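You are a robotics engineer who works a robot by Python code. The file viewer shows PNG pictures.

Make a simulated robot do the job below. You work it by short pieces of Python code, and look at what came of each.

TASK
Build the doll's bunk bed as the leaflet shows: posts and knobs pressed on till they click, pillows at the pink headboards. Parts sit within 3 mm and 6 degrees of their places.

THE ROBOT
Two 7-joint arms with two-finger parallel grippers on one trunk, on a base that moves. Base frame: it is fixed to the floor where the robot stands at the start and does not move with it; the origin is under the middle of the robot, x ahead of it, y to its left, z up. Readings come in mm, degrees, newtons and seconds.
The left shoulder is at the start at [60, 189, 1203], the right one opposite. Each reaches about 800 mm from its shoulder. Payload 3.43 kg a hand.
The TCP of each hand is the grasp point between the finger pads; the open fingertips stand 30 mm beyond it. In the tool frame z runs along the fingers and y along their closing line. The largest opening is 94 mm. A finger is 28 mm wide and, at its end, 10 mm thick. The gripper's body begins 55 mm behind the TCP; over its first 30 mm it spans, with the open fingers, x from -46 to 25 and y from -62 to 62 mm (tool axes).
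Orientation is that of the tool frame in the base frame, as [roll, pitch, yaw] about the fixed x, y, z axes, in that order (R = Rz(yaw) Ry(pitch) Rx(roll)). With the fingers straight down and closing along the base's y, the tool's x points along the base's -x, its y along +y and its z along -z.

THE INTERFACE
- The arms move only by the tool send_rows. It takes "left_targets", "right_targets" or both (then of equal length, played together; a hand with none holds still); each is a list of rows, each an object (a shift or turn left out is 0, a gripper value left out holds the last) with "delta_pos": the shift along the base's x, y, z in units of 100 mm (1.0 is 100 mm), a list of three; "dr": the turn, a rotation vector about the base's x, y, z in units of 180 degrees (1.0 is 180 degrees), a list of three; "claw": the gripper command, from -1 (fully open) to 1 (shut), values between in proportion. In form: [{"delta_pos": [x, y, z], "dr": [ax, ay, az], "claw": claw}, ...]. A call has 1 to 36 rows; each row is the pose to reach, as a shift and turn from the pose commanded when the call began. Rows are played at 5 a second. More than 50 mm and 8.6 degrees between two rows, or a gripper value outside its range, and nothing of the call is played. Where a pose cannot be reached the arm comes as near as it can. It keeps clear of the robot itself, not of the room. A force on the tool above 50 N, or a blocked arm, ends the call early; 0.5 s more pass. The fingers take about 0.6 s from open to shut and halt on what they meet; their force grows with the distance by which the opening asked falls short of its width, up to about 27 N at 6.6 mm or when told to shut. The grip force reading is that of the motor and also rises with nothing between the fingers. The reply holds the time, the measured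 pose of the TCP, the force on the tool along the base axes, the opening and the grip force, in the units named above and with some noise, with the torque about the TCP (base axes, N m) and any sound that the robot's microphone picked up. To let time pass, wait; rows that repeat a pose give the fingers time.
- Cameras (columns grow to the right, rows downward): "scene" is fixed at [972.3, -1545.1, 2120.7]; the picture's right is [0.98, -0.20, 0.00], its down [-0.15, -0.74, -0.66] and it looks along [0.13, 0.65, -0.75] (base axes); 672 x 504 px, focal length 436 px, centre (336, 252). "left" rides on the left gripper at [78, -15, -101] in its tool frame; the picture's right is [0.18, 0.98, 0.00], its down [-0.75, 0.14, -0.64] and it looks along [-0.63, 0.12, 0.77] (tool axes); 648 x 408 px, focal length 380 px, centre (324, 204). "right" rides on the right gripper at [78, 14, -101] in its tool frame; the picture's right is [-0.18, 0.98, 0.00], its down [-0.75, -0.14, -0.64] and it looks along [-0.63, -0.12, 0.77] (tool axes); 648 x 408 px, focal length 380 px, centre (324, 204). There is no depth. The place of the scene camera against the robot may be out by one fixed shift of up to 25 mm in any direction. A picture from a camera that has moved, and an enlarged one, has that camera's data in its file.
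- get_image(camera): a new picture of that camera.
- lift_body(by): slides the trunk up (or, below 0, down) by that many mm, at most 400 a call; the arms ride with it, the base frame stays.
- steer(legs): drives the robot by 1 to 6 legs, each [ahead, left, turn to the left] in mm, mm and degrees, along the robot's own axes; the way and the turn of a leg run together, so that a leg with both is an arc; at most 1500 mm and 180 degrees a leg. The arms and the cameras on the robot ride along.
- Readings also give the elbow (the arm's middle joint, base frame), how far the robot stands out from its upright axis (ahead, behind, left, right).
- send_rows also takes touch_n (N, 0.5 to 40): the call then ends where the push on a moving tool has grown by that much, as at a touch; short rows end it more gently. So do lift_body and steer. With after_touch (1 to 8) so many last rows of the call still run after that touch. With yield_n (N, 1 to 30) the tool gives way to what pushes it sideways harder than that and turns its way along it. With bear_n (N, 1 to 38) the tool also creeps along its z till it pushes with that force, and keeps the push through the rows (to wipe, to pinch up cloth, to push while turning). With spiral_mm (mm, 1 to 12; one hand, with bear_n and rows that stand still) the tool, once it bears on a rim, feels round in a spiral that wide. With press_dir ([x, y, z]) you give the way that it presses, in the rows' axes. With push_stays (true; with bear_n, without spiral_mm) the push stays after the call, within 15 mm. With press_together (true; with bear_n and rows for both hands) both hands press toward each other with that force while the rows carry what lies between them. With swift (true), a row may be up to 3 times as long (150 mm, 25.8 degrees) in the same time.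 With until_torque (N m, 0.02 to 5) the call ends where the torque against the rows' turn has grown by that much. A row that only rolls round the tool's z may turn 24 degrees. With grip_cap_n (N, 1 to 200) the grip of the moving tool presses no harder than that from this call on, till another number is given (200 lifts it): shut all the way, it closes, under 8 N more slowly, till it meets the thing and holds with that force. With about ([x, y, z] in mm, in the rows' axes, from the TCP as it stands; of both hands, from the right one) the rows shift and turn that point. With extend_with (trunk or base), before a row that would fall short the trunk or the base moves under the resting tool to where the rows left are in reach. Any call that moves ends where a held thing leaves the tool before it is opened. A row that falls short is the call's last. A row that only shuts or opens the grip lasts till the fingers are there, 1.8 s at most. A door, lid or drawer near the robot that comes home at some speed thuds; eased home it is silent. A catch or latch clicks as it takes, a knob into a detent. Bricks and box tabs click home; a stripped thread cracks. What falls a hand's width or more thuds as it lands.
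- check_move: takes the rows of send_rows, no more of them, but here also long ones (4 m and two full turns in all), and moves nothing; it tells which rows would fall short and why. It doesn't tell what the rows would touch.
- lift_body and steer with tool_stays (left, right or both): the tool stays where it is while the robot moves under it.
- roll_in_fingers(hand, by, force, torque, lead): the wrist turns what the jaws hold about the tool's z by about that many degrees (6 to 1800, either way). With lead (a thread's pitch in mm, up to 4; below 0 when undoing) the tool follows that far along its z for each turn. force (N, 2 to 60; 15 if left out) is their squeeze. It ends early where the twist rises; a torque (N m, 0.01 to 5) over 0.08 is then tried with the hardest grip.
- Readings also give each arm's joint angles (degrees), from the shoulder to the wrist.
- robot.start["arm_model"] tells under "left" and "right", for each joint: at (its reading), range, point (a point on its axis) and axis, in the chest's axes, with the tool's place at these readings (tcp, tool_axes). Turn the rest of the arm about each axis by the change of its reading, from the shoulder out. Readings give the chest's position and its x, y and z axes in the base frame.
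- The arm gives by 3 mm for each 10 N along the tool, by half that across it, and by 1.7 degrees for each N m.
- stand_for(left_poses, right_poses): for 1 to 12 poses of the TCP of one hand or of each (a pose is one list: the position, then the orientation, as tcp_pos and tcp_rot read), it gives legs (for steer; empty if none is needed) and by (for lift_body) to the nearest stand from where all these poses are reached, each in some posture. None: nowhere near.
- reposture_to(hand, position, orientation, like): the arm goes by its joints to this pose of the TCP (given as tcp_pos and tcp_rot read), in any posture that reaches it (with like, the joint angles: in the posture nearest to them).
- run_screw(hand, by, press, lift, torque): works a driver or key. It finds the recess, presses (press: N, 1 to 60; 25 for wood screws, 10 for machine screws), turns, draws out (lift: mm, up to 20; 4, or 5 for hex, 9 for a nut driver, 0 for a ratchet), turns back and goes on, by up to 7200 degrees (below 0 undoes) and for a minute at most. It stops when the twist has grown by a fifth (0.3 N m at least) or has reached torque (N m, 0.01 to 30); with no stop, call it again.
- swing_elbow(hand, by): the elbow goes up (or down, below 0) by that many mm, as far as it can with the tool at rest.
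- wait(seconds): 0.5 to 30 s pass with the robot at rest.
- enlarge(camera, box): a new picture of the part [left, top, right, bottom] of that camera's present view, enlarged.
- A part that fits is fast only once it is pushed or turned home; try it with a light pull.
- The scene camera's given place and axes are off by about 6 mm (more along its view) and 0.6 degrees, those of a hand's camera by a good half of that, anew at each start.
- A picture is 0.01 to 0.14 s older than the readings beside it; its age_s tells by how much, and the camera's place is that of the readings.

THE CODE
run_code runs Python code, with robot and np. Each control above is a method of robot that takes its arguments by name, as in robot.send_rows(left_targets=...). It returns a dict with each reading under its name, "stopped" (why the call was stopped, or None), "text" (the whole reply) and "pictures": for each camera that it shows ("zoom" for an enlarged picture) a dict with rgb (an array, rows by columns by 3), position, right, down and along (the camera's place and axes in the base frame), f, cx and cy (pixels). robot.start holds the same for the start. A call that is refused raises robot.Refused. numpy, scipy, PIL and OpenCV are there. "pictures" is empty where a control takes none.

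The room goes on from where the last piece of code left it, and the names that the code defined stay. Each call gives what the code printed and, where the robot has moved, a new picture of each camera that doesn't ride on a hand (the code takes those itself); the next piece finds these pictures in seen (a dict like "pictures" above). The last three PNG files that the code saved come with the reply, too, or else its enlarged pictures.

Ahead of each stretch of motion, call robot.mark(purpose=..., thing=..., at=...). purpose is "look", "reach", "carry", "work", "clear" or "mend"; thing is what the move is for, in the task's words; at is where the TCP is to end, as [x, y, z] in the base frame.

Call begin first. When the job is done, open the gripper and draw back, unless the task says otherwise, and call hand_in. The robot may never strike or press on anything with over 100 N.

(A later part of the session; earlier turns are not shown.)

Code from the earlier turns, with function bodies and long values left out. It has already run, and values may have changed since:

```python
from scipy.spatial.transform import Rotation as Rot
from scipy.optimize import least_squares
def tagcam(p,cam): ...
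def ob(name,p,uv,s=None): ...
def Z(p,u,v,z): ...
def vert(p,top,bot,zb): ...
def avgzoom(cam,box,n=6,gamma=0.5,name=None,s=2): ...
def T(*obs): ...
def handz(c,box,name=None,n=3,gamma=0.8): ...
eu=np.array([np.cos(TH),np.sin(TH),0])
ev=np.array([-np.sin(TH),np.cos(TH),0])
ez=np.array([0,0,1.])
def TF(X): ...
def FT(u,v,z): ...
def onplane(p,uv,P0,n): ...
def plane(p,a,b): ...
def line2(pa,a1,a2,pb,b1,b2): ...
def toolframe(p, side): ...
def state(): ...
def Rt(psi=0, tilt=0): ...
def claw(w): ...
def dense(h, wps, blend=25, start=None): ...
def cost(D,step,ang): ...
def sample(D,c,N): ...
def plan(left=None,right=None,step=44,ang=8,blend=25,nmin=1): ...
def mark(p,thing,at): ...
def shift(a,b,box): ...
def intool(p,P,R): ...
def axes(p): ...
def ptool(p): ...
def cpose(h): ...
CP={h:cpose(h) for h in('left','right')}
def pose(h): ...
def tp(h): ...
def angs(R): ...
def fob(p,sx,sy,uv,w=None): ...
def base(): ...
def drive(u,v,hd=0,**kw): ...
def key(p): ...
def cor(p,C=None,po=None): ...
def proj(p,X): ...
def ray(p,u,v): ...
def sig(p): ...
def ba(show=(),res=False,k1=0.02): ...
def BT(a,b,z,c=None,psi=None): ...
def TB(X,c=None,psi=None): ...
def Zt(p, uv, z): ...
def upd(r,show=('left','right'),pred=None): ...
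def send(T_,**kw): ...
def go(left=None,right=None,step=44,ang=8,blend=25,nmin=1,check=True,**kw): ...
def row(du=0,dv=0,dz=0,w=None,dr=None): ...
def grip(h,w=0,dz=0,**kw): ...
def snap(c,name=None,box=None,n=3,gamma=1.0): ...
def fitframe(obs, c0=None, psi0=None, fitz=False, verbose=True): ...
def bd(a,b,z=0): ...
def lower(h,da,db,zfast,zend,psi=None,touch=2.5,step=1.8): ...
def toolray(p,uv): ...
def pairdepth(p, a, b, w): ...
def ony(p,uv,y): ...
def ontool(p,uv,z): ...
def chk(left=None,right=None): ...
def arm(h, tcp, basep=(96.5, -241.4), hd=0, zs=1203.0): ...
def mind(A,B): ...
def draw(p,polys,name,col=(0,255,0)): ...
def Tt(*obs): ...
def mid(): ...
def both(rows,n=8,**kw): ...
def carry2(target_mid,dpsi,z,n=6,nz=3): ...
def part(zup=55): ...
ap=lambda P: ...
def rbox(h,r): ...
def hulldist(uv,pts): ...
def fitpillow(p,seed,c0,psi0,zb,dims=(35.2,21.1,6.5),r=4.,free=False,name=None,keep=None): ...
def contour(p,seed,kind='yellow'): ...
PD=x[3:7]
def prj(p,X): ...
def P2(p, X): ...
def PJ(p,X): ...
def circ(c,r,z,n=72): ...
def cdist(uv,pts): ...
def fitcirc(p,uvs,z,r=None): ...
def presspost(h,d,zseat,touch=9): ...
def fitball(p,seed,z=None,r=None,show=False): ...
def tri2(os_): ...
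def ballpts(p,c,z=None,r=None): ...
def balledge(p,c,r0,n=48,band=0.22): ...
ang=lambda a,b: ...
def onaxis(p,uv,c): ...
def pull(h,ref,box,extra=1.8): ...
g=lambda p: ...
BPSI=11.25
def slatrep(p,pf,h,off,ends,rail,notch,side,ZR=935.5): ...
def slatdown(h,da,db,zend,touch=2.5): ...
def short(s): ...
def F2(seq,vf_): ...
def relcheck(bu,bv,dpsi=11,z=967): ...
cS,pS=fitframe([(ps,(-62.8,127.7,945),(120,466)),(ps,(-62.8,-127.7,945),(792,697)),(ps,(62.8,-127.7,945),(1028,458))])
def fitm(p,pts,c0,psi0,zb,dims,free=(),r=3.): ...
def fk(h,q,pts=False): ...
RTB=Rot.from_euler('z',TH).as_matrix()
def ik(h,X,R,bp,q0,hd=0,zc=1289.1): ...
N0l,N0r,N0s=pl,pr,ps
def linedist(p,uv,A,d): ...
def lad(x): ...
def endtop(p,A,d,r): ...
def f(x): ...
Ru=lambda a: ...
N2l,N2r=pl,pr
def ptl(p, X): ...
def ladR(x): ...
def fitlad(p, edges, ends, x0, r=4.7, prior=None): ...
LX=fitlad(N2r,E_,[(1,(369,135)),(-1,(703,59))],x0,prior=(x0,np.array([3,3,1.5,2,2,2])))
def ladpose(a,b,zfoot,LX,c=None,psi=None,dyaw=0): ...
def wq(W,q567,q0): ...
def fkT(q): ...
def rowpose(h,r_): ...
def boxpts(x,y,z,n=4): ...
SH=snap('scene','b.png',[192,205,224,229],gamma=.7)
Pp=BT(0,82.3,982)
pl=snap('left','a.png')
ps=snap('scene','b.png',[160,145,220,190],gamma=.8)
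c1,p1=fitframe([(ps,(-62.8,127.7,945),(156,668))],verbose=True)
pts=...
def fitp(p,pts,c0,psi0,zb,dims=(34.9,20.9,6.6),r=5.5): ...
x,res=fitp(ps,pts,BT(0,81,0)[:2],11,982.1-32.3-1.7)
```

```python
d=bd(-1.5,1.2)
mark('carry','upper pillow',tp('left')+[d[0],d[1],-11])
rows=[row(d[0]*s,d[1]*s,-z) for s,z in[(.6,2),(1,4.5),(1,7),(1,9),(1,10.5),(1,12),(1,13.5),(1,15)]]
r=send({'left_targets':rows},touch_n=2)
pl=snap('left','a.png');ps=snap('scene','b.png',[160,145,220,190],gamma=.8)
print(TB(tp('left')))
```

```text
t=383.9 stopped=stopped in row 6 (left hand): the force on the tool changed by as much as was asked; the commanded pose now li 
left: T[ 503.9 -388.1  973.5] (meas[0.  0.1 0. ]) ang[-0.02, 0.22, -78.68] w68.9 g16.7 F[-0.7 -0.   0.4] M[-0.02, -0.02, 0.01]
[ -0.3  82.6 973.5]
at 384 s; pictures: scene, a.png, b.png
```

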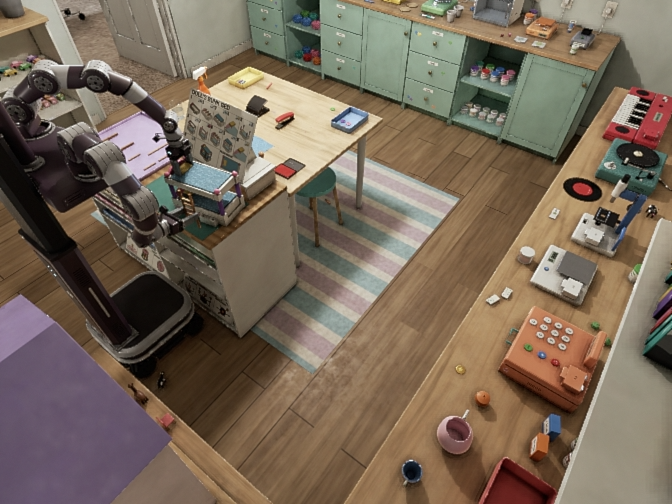

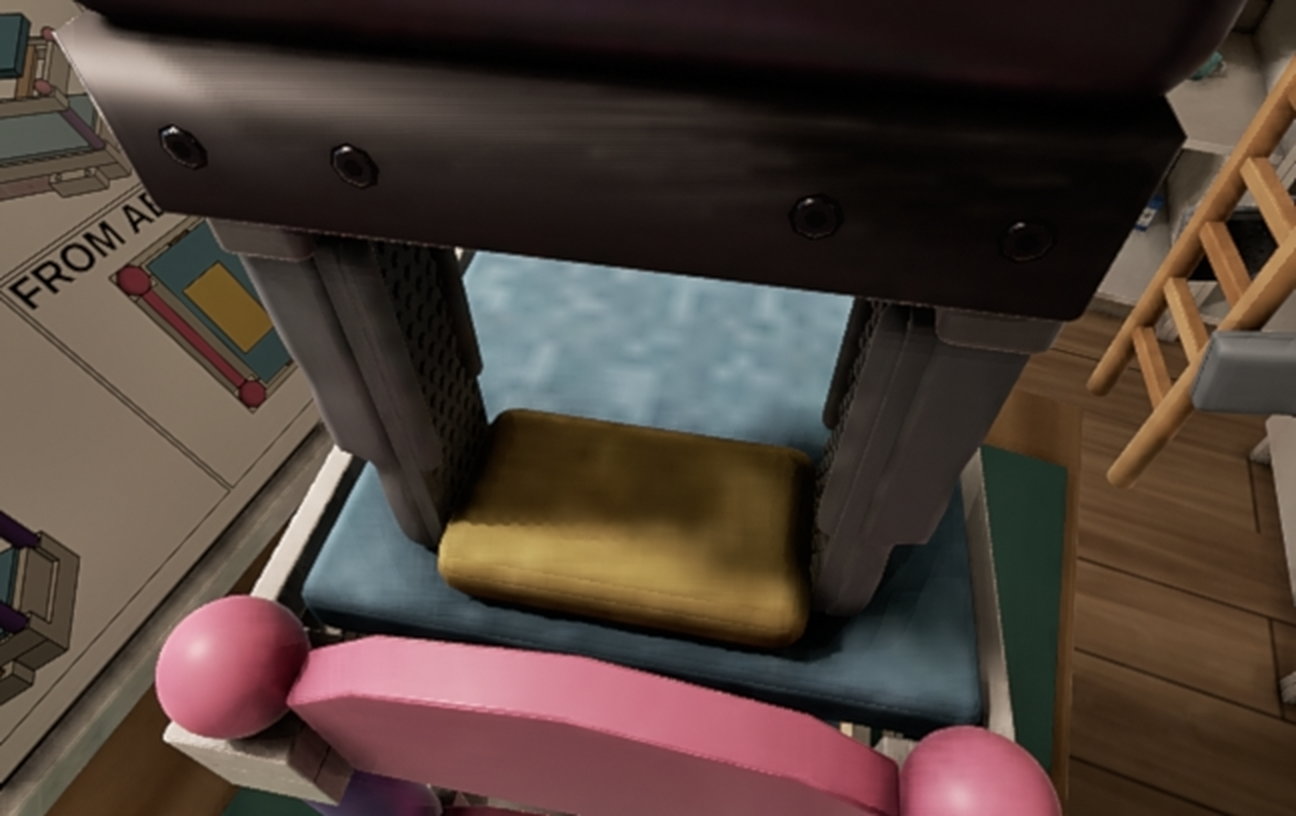

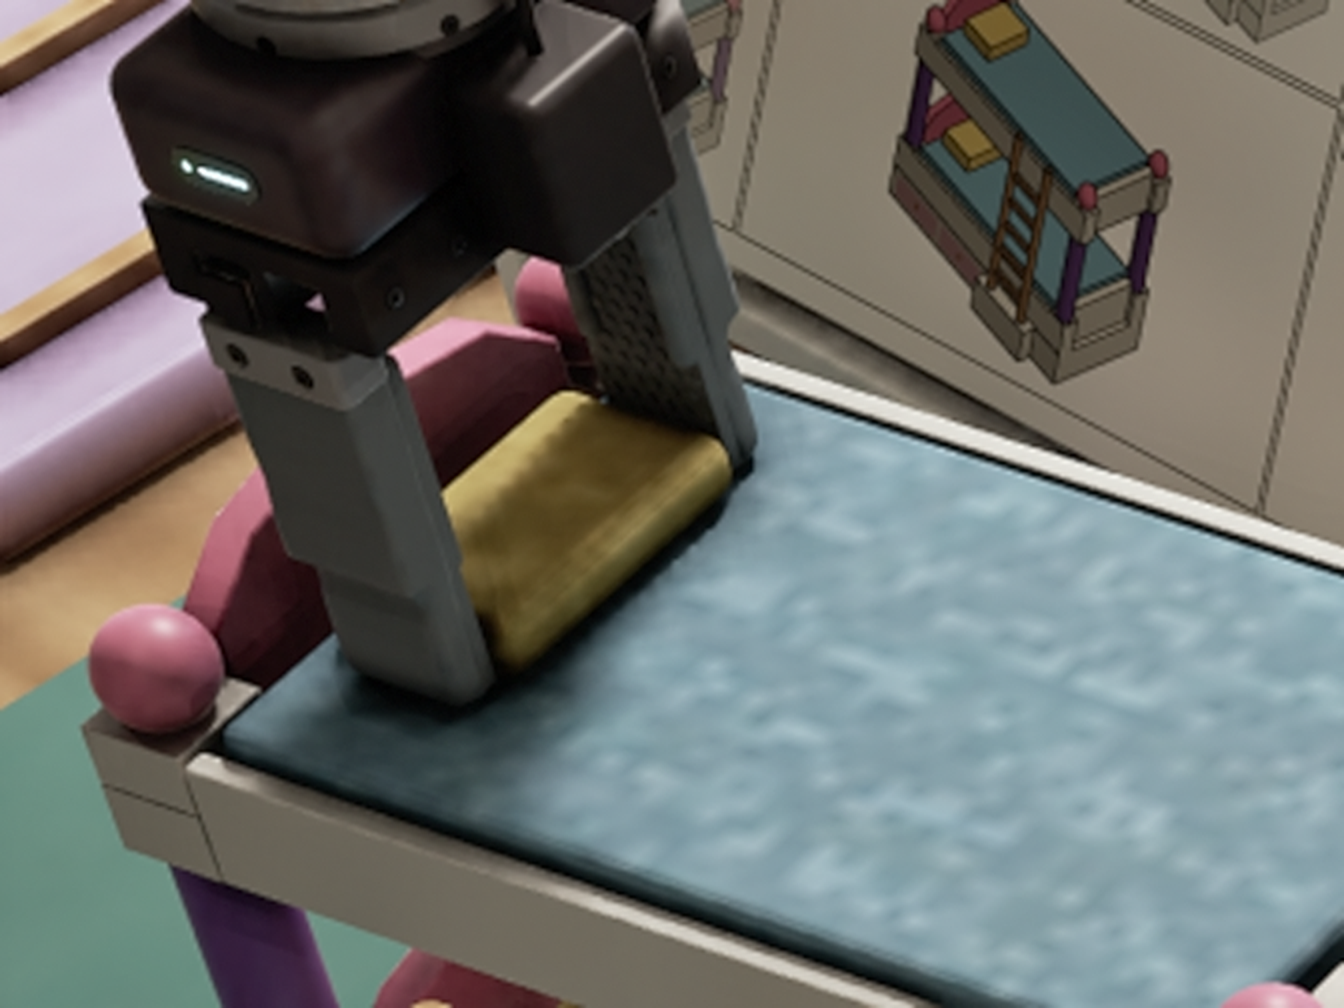

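```python
O2l,O2s=pl,ps
def ballfit(p,pts,X0,rfix=None,zfix=None):
    q=cor(p,None,{})
    def f(x):
        res=[]
        for uv in pts:
            o,d=ray(q,*uv);o=TF(o);d=TF(d)/np.linalg.norm(d);v=x[:3]-o;res.append(np.linalg.norm(v-d*(v@d))-x[3])
        if rfix: res.append((x[3]-rfix)*30)
        if zfix: res.append((x[2]-zfix)*30)
        return res
    s=least_squares(f,[*X0,10.5]);return s.x,np.round(s.fun,2)
FHp=[(156,680),(176,625),(240,595),(290,612),(308,650),(215,737),(172,716)]
NHp=[(901,780),(925,738),(965,726),(1020,745),(1052,785),(1061,812)]
for z in(946.5,948.5):
    a,_=ballfit(pl,FHp,BT(62.8,127.7,z),zfix=z);b,_=ballfit(pl,NHp,BT(-62.8,127.7,z),zfix=z)
    print(z,TB(a[:3]),a[3],TB(b[:3]),b[3],np.linalg.norm(a[:2]-b[:2]))
pp_=[(439,555),(447,580),(470,594),(600,620),(740,643),(785,646),(806,625),(813,480),(805,453),(700,436),(600,421),(520,409),(497,416)]
for zb in(940.5,941.5):
    x,res=fitp(pl,np.array(pp_,float),BT(0,85,0)[:2],11,zb);print(zb,TB(np.r_[x[:2],0]),x[2],res)
pts=np.array([(445,488),(500,443),(552,398),(572,391),(722,445),(729,475),(690,515),(600,596),(530,660),(510,670)],float)
for zb in(937.5,939):
    x,res=fitp(ps,pts,BT(0,85,0)[:2],11,zb);print(zb,TB(np.r_[x[:2],0],c1,p1),x[2],res)
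print('mattress corner in scene',[TB(Zt(ps,(232,730),z),c1,p1) for z in(937,938.5)])
```

```text
946.5 [ 62.8 126.4 946.5] 11.661914472395916 [-62.7 125.9 946.5] 11.541804438018143 125.5101278962142
948.5 [ 61.6 126.9 948.5] 11.483093113750968 [-62.  126.5 948.5] 11.36482482396155 123.58558183469827
940.5 [-0.1 84.8  0. ] 11.404292431899252 [-1.4 -3.3 -0.9  2.3  0.8 -1.5 -0.9 -2.7  0.1 -1.4 -0.9 -0.5 -1.1]
941.5 [-0.2 85.3  0. ] 11.486433248333892 [-3.  -4.6 -1.4  1.9  0.6 -2.2 -2.3 -3.7 -1.3 -2.5 -1.9 -1.4 -2.7]
937.5 [ 2.7 90.6  0. ] 10.43021326128936 [-2.  -3.2 -2.3 -1.1  0.9 -1.3 -4.1 -2.   0.4 -1.6]
939 [ 1.3 89.   0. ] 10.382155736590136 [-2.2 -3.3 -2.4 -1.1  0.9 -1.4 -4.3 -2.   0.4 -1.8]
mattress corner in scene [array([-64.3, 111.2, 937. ]), array([-65.6, 109.6, 938.5])]
at 384 s; pictures: none, as the robot has not moved
```

```python
d=bd(0,-2.0)
mark('carry','upper pillow',tp('left')+[d[0],d[1],0])
r=send({'left_targets':[row(d[0]*.5,d[1]*.5,.6),row(d[0],d[1],.5),row(d[0],d[1],-.1)]})
pl=snap('left','a.png');print(TB(tp('left')))
def knobpts(p,c,rpx):
    im=p['rgb'].astype(float);red=im[...,0]-(im[...,1]+im[...,2])/2
    return red
```

```text
t=384.8 stopped= 
left: T[ 503.6 -390.5  973.3] (meas[-0.6 -0.4 -0.1]) ang[0.01, 0.16, -78.7] w68.9 g16.6 F[0.5 0.6 1.1] M[0.03, -0.03, 0.01]
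[ -1.1  80.2 973.3]
at 385 s; pictures: scene, a.png
```

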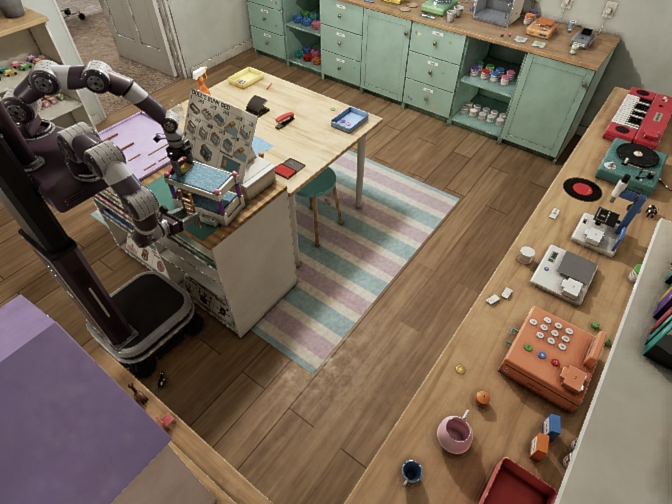

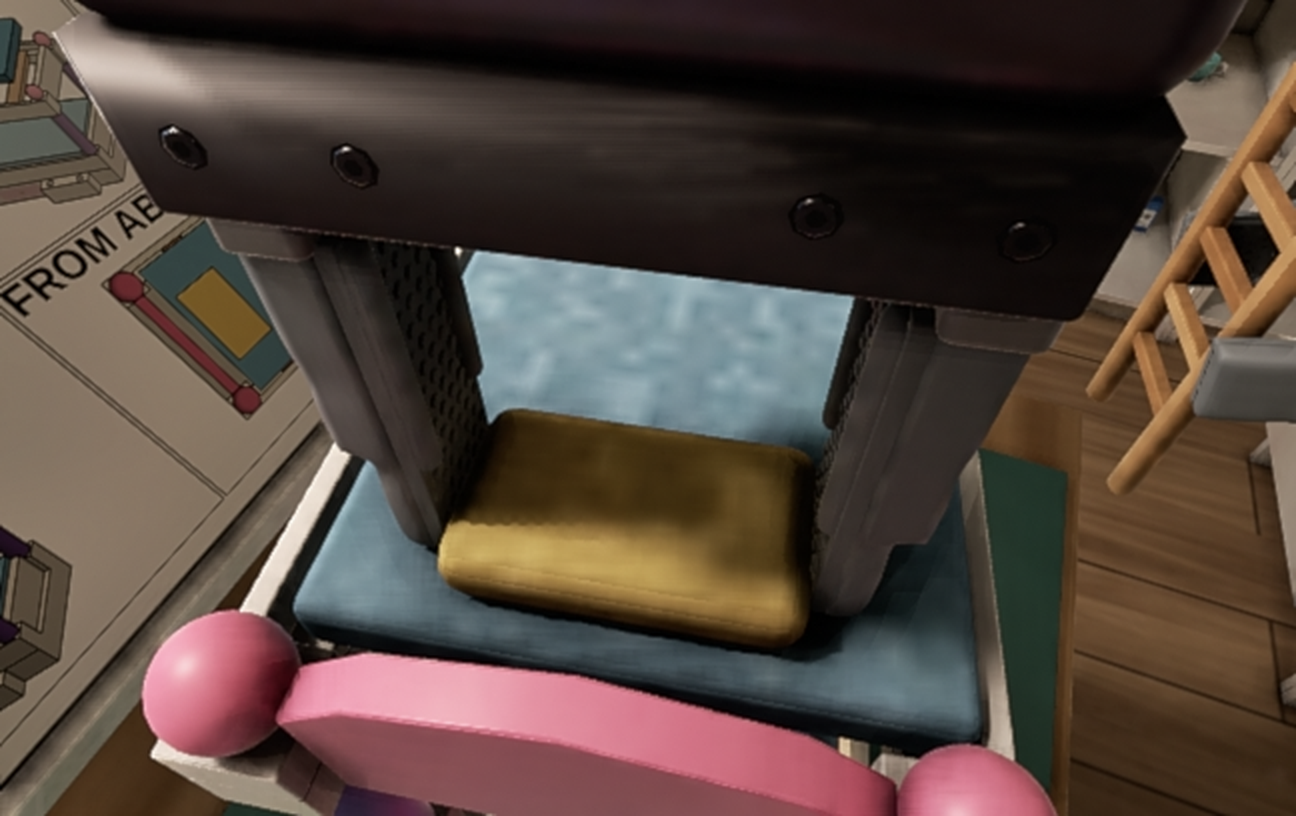

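```python
FHp=[(143,692),(160,645),(235,610),(280,626),(299,662),(200,756),(158,733)]
a,_=ballfit(pl,FHp,BT(62.8,127.7,946.5),zfix=946.5);x,res=fitp(pl,np.array(pp_,float),BT(0,85,0)[:2],11,940.5)
print(TB(a[:3]),a[3],TB(np.r_[x[:2],0]),'rel',TB(np.r_[x[:2],0])-TB(a[:3])+[62.8,127.95,0])
pr=snap('right','a.png',gamma=.8)
print([TB(Zt(SH,uv,789.5),cS,pS) for uv in[(526,474),(828,584),(391,492),(875,669),(497,394),(960,570)]])
```

```text
[ 62.1 127.1 946.5] 11.73523676904306 [-1.  82.5  0. ] rel [  -0.3   83.4 -946.5]
[array([-85.1, -34. , 789.5]), array([-85.1, -84.1, 789.5]), array([-95.8, -19.6, 789.5]), array([-95.8, -99.5, 789.5]), array([-73.9, -20.8, 789.5]), array([-75.2, -98.6, 789.5])]
at 385 s; pictures: a.png
```

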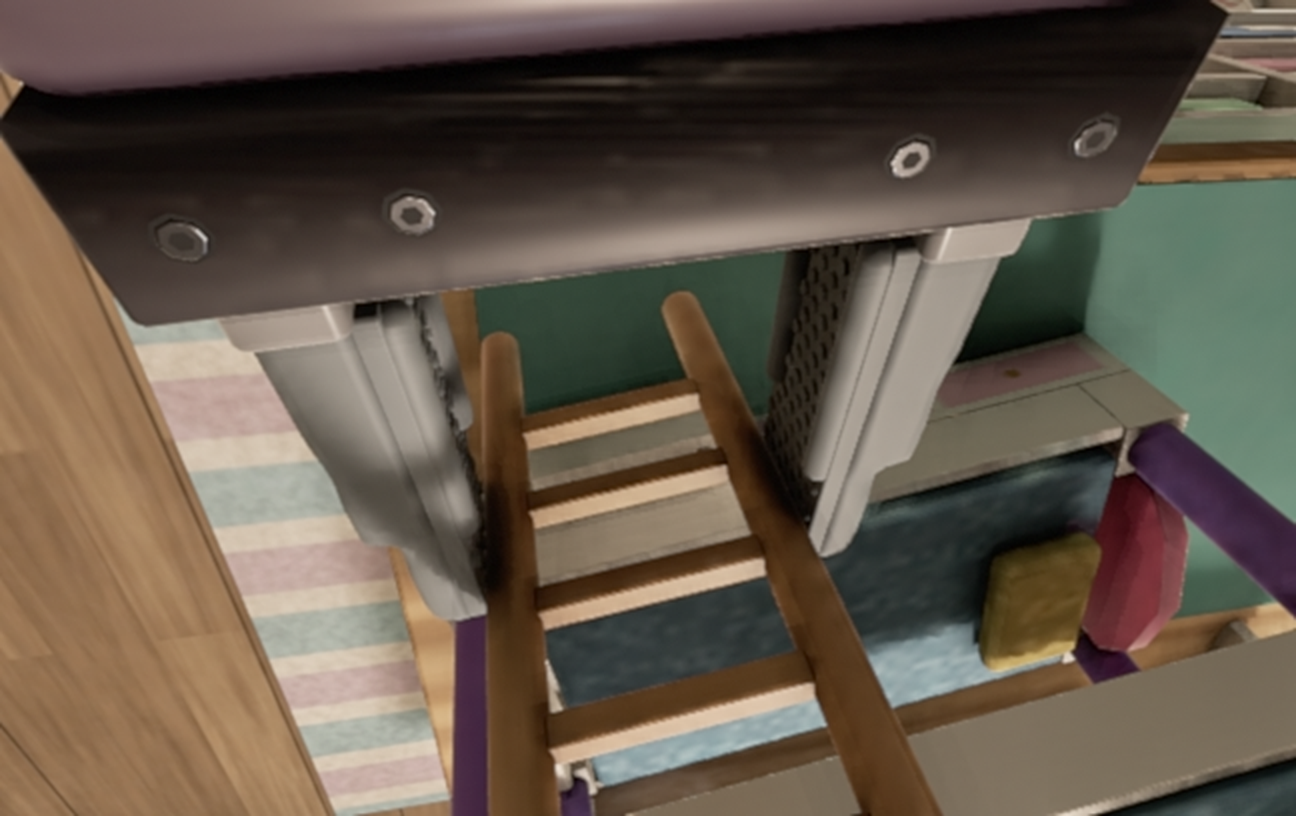

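```python
mark('clear','upper pillow',BT(-108,105,1020))
r=send({'left_targets':[row(w=80)]})
Ph,Rh=ladpose(-89,-59.5,811,LX);print(Ph)
mark('carry','ladder',Ph)
r=go(left=[(tp('left')+[0,0,47],CP['left'][1],80),(BT(-108,105,1022),Rt(-78.75),86)],right=[(Ph+[-22,-4.4,2],Rh),(Ph,Rh)],step=24,blend=14)
pl=snap('left','a.png');pr=snap('right','b.png',[200,115,420,253],gamma=.8);ps=snap('scene','c.png',[160,150,250,235],gamma=.8)
```

```text
t=385.3 stopped= {'left_mean force': [0.08, 0.24, 0.22], 'right_mean force': [-0.05, 0.27, -0.11]}
left: T[ 503.3 -390.9  973.3] (meas[-0.3 -0.4 -0. ]) ang[-0.07, 0.26, -78.72] w80.1 g0.0 F[ 0.4 -0.3  0. ] M[0.03, 0.02, 0.03]
[ 420.2 -546.8  888.6]
t=387.7 stopped= 
left: T[ 394.  -387.3 1024.3] (meas[ 0.1 -0.1  0.1]) ang[0.24, -0.21, -78.68] w85.2 g0.1 F[ 0.7 -0.4 -1.3] M[0.0, 0.0, 0.02]
right: T[ 419.4 -547.2  888.1] (meas[-0.6 -0.3 -0.4]) ang[-0.76, 76.32, -175.3] w58.4 g16.5 F[ 0.7  0.2 -0.8] M[-0.01, -0.01, 0.0]
at 388 s; pictures: scene, a.png, b.png, c.png
```

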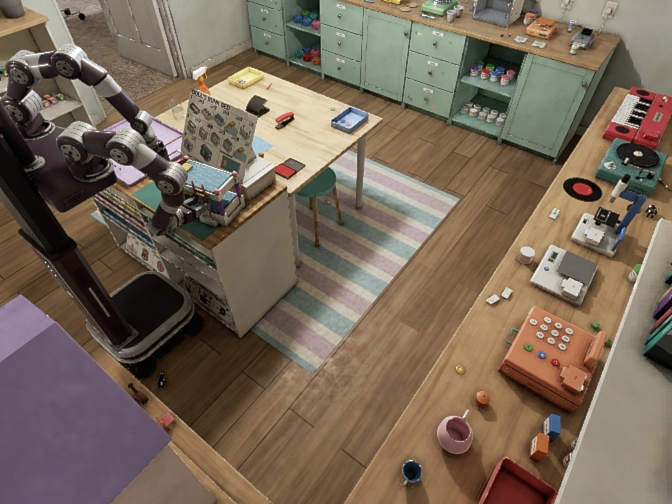

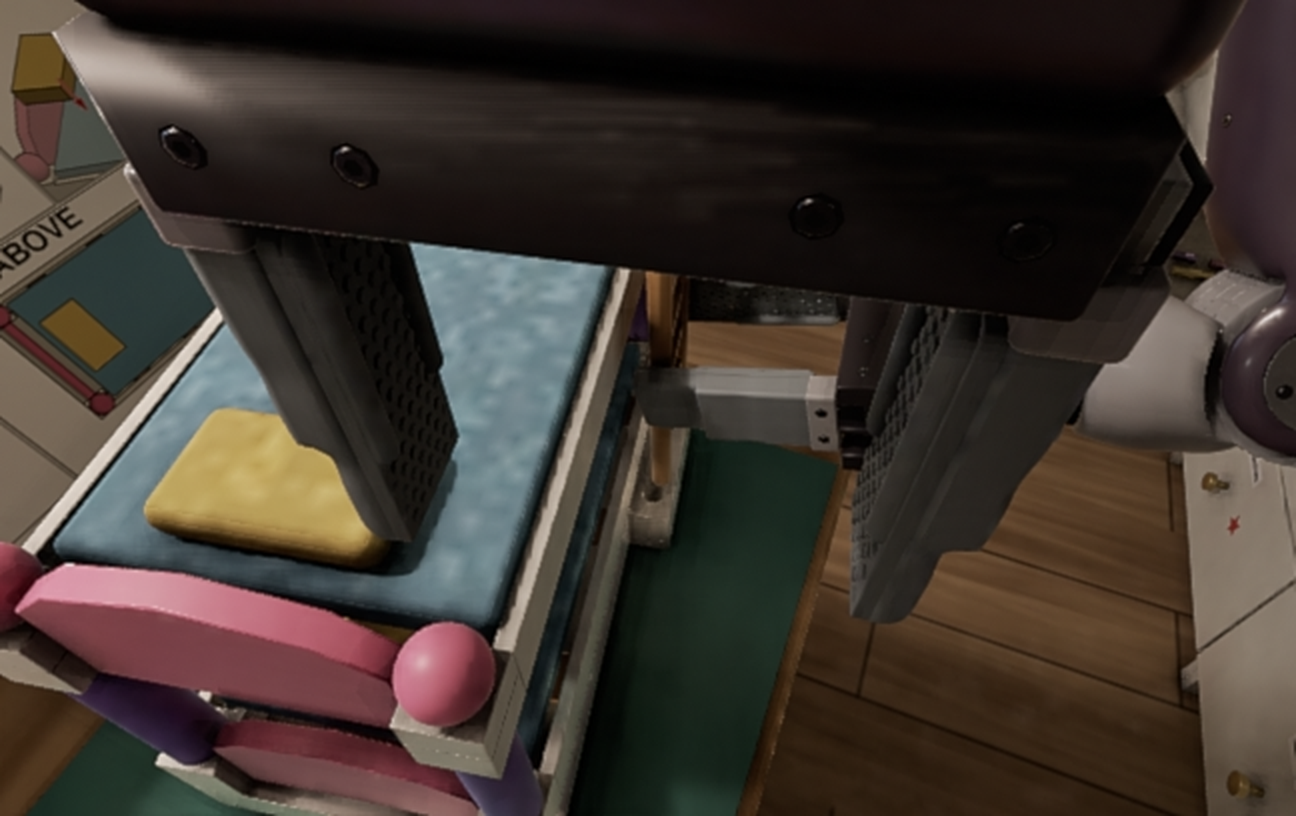

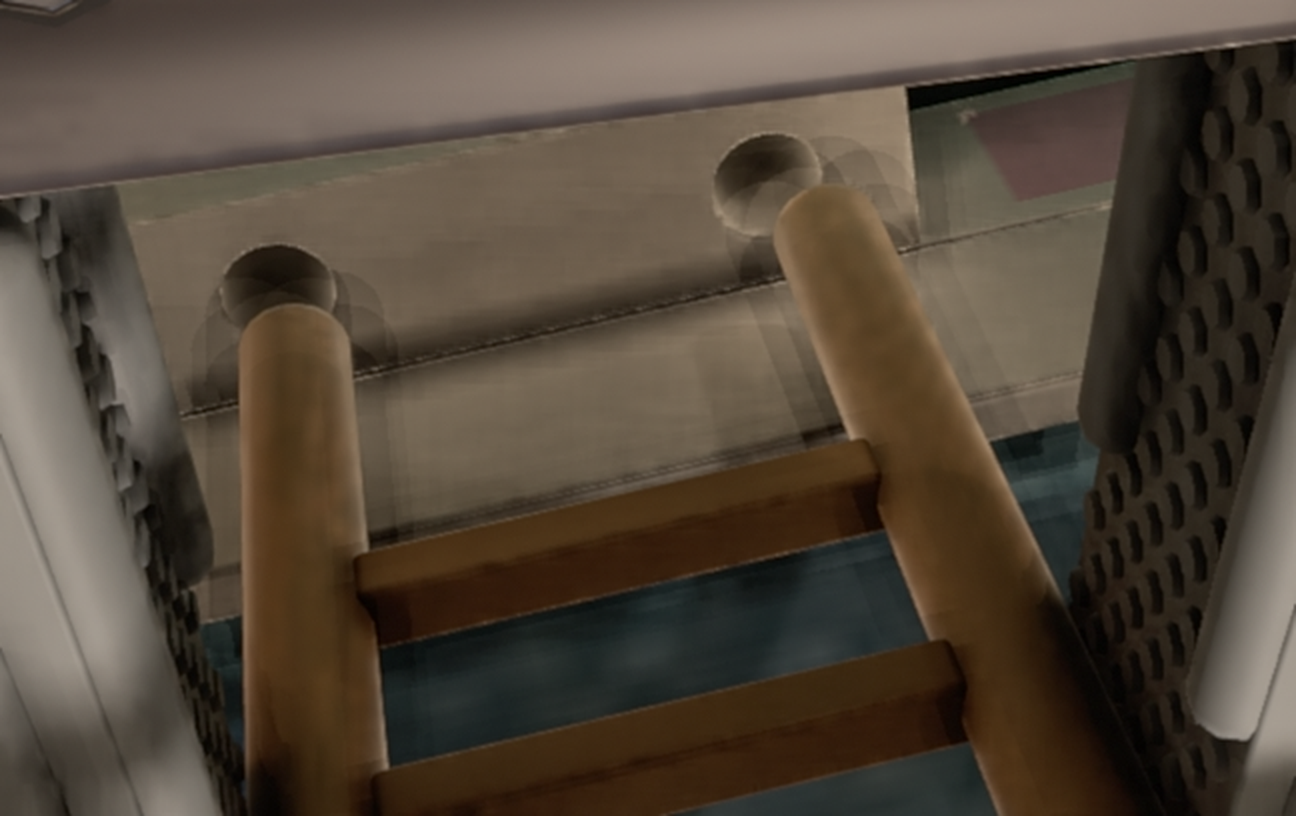

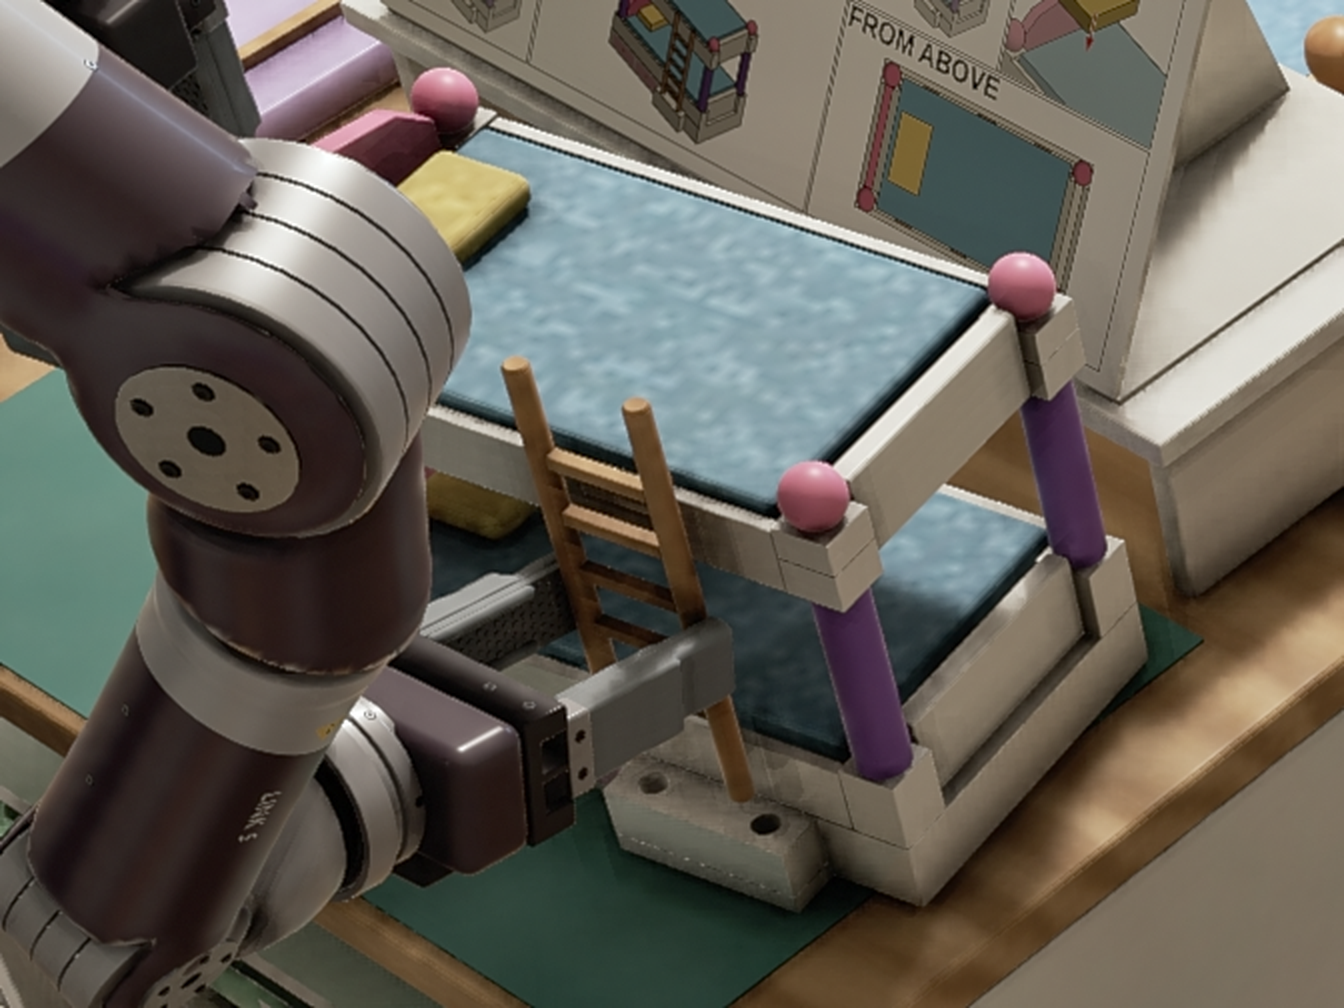

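```python
Q0l,Q0r,Q0s=pl,pr,ps
E_=[(1,[(238,355),(241,560),(245,800),(352,350),(364,530),(387,750)]),(-1,[(776,240),(846,430),(928,635),(1000,810),(879,215),(960,380),(1050,570)])]
LX1=fitlad(pr,E_,[(1,(294,305)),(-1,(828,185))],LX,prior=(LX,np.array([1,1,.7,1,1,1])))
def holefit(p,ptsA,ptsB,z=None):
    def f(x):
        zz=x[4] if z is None else z;res=[]
        for pts,s in((ptsA,-1),(ptsB,1)):
            c=np.array(x[:2])+s*25*np.array([-np.sin(np.radians(x[2])),np.cos(np.radians(x[2]))])
            res+=[np.linalg.norm(Zt(p,uv,zz)[:2]-c)-x[3] for uv in pts]
        return res+[(x[4]-791)*.001]
    s=least_squares(f,[*BT(-86,-59.5,0)[:2],11.25,5.5,791]);print('holes',np.round(TB([*s.x[:2],s.x[4]]),2),'yaw',round(s.x[2],2),'r',round(s.x[3],2),np.round(s.fun,1));return s.x
HA=[(275,244),(240,255),(220,292),(229,320),(312,254),(336,288)];HB=[(770,133),(733,146),(713,190),(728,224),(762,237),(805,142),(822,175)]
hx=holefit(pr,HA,HB);holefit(pr,HA,HB,791)
def ladworld(LX):
    P,R=CP['right'];C=TF(P+R@LX[:3]);A=RTB.T@R@ladR(LX);return C,A
C,A=ladworld(LX1);print('feet mid',TB(C),'up',A[:,0],'yaw',np.degrees(np.arctan2(A[1,2],A[0,2])),[TB(C+s*25*A[:,1]) for s in(1,-1)])
zl=snap('left','a.png',[295,175,365,285],gamma=.7);zs=snap('scene','b.png',[196,203,220,225],gamma=.7)
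```

```text
ladder [-69.6   0.2  41.9   6.3  12.7   0.1] res [ 1.5  1.   0.3  3.5  1.7  4.   0.8  3.   2.1  0.6  0.3  1.7  1.6 -0.1
  0.1  0.1 -0.1  0.1  0.3 -0.7  0.3]
holes [-84.6 -61.8 790.7] yaw 11.45 r 5.71 [-0.   0.  -0.  -0.1 -0.1 -0.   0.   0.1 -0.1 -0.   0.2  0.1 -0.1 -0. ]
holes [-84.8 -61.8 791. ] yaw 11.44 r 5.71 [-0.   0.  -0.1 -0.1 -0.  -0.   0.   0.2 -0.1  0.   0.2  0.1 -0.1  0. ]
feet mid [-90.1 -59.4 810.5] up [ 0. -0.  1.] yaw 11.689949060790706 [array([-89.9, -84.4, 810.3]), array([-90.2, -34.4, 810.7])]
at 388 s; pictures: a.png, b.png
```

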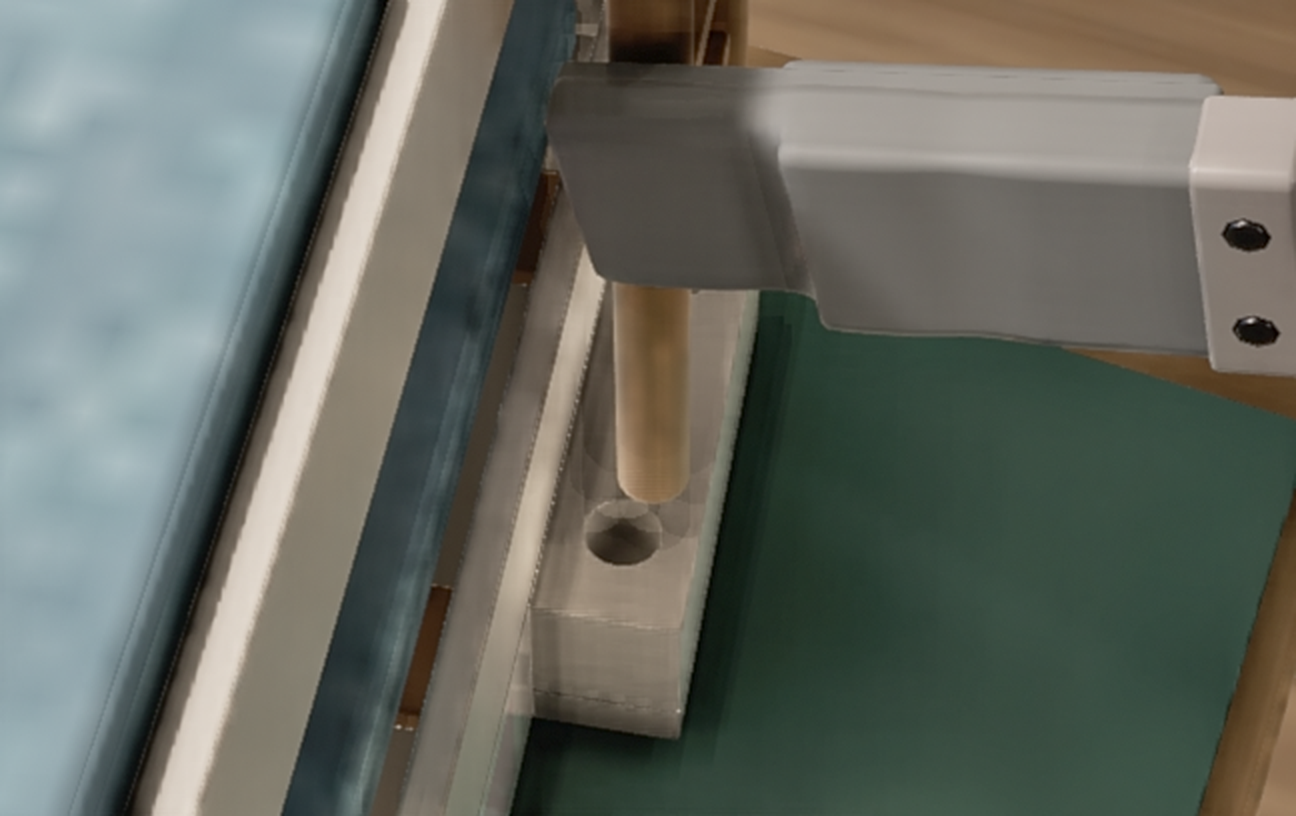

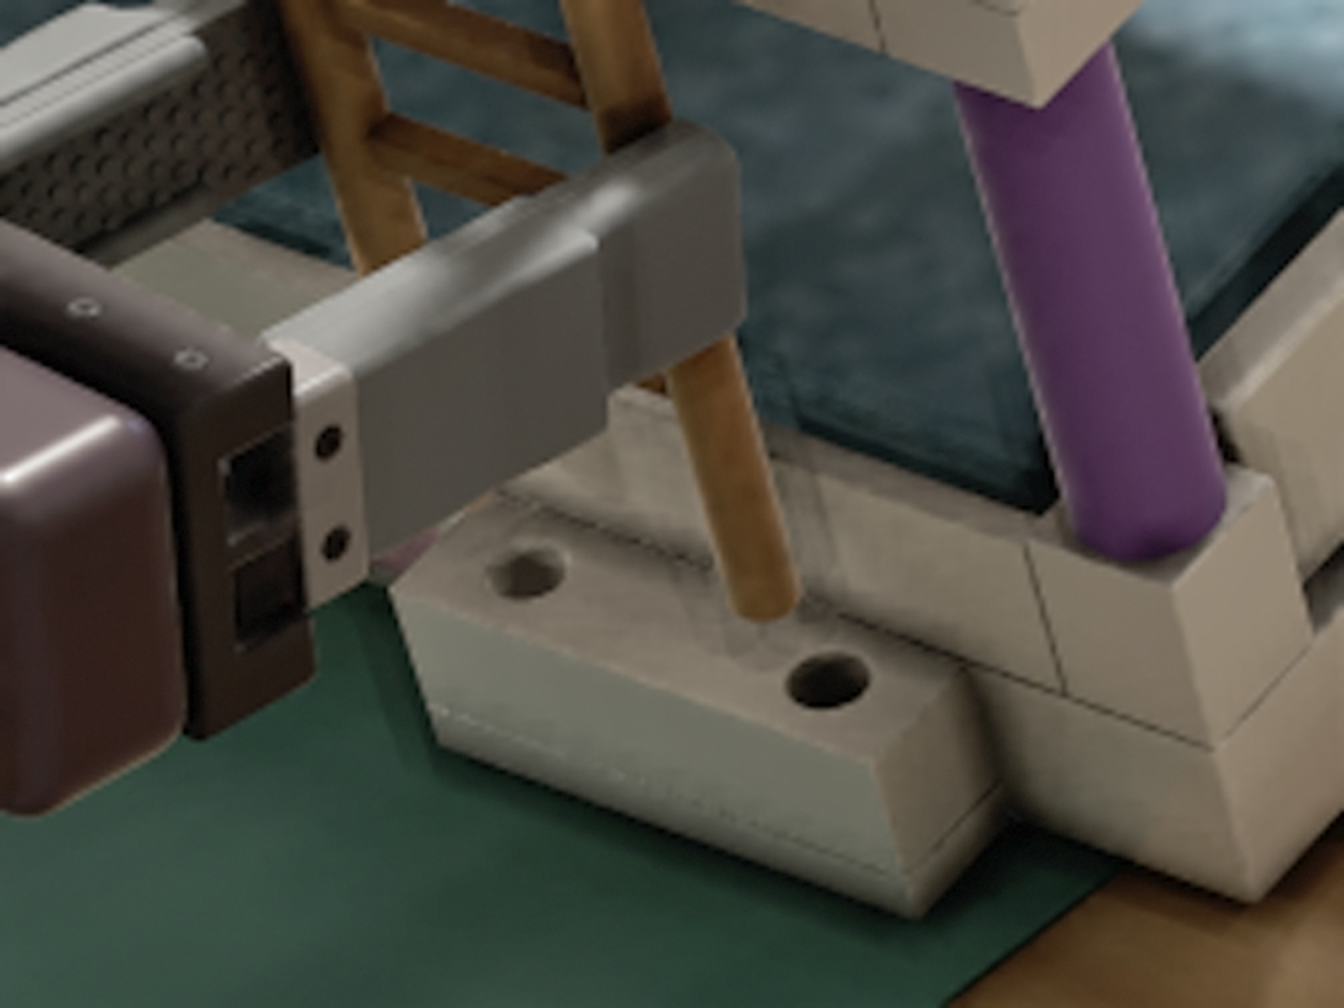

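```python
LX1=fitlad(pr,E_,[(1,(294,305)),(-1,(828,185))],LX,r=5.0,prior=(LX,np.array([1,1,.7,1,1,1])))
C,A=ladworld(LX1);print('feet mid',np.round(TB(C),2),'up',np.round(np.degrees(A[:2,0]),2),'yaw',np.degrees(np.arctan2(A[1,2],A[0,2])))
hL=TB(Zt(zl,(623,533),791));fL=TB(Zt(zl,(653.5,473),810.6));print('left: hole',hL,'foot',fL,'corr',hL-fL)
hS=TB(Zt(zs,(828,681),789.5));fS=TB(Zt(zs,(766,597),809.1));print('scene: hole',hS,'foot',fS,'corr',hS-fS)
print('scene tops',[TB(Zt(ps,uv,809.1+175.6)) for uv in[(516,364),(637,405)]])
# left view: rail at the finger
for uv,z in[((652,290),866),((651,20),905)]:
    o,d=ray(cor(zl,None,{}),*uv);o=TB(TF(o));d=TF(d);s=np.radians(BPSI);d=np.array([d[0]*np.cos(s)+d[1]*np.sin(s),-d[0]*np.sin(s)+d[1]*np.cos(s),d[2]]);t=(fL[1]-o[1])/d[1];print('rail in left view',o+t*d)
```

```text
ladder [-69.7   0.2  42.4   6.2  12.7  -0. ] res [ 0.1  0.1 -0.   1.1 -1.1  0.6 -1.9  0.9  0.4 -0.8 -0.8  0.1 -0.4 -0.1
  0.2  0.  -0.1  0.7  0.2 -0.7  0.1]
feet mid [-89.6 -59.5 810.3] up [ 1.  -0.1] yaw 11.590627232212462
left: hole [-86.3 -37.3 791. ] foot [-90.9 -34.7 810.6] corr [  4.6  -2.6 -19.6]
scene: hole [-85.2 -85.3 789.5] foot [-90.4 -83.9 809.1] corr [  5.1  -1.3 -19.6]
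scene tops [array([-84.9, -32.3, 984.7]), array([-84.8, -82.7, 984.7])]
rail in left view [-90.2 -34.7 850.3]
rail in left view [-89.5 -34.7 898.8]
at 388 s; pictures: none, as the robot has not moved
```

```python
LX2=LX1.copy();LX2[4]-=0.15
Pt_,Rt_=ladpose(-84.7,-61.7,794.8,LX2,dyaw=.15)
C,A=ladworld(LX2);print(np.degrees(A[:2,0]),Pt_-tp('right'),np.degrees(Rot.from_matrix(Rt_@CP['right'][1].T).as_rotvec()))
mark('carry','ladder',Pt_)
Pc,Rc=pose('right');print(TF(Pc)-tp('right'),np.degrees(Rot.from_matrix(Rc@CP['right'][1].T).as_rotvec()))
r=go(right=[(Pt_+[0,0,9],Rt_),(Pt_,Rt_)],step=5,blend=3,touch_n=3)
def look():
    global pr,zl,zs
    pr=snap('right','c.png',[200,115,420,253],gamma=.8);zl=snap('left','a.png',[300,225,350,280],gamma=.7);zs=snap('scene','b.png',[196,203,220,225],gamma=.7)
look()
```

```text
[ 1.1 -0.1] [  3.7  -1.1 -16. ] [ 0.7 -0.9 -0.2]
[0. 0. 0.] [0. 0. 0.]
t=389.2 stopped= 
right: T[ 423.2 -548.   871.8] (meas[ 0.   0.3 -0.3]) ang[0.3, 77.6, -174.64] w58.4 g15.8 F[ 0.4  0.  -1.3] M[0.01, 0.01, 0.0]
at 389 s; pictures: scene, c.png, a.png, b.png
```

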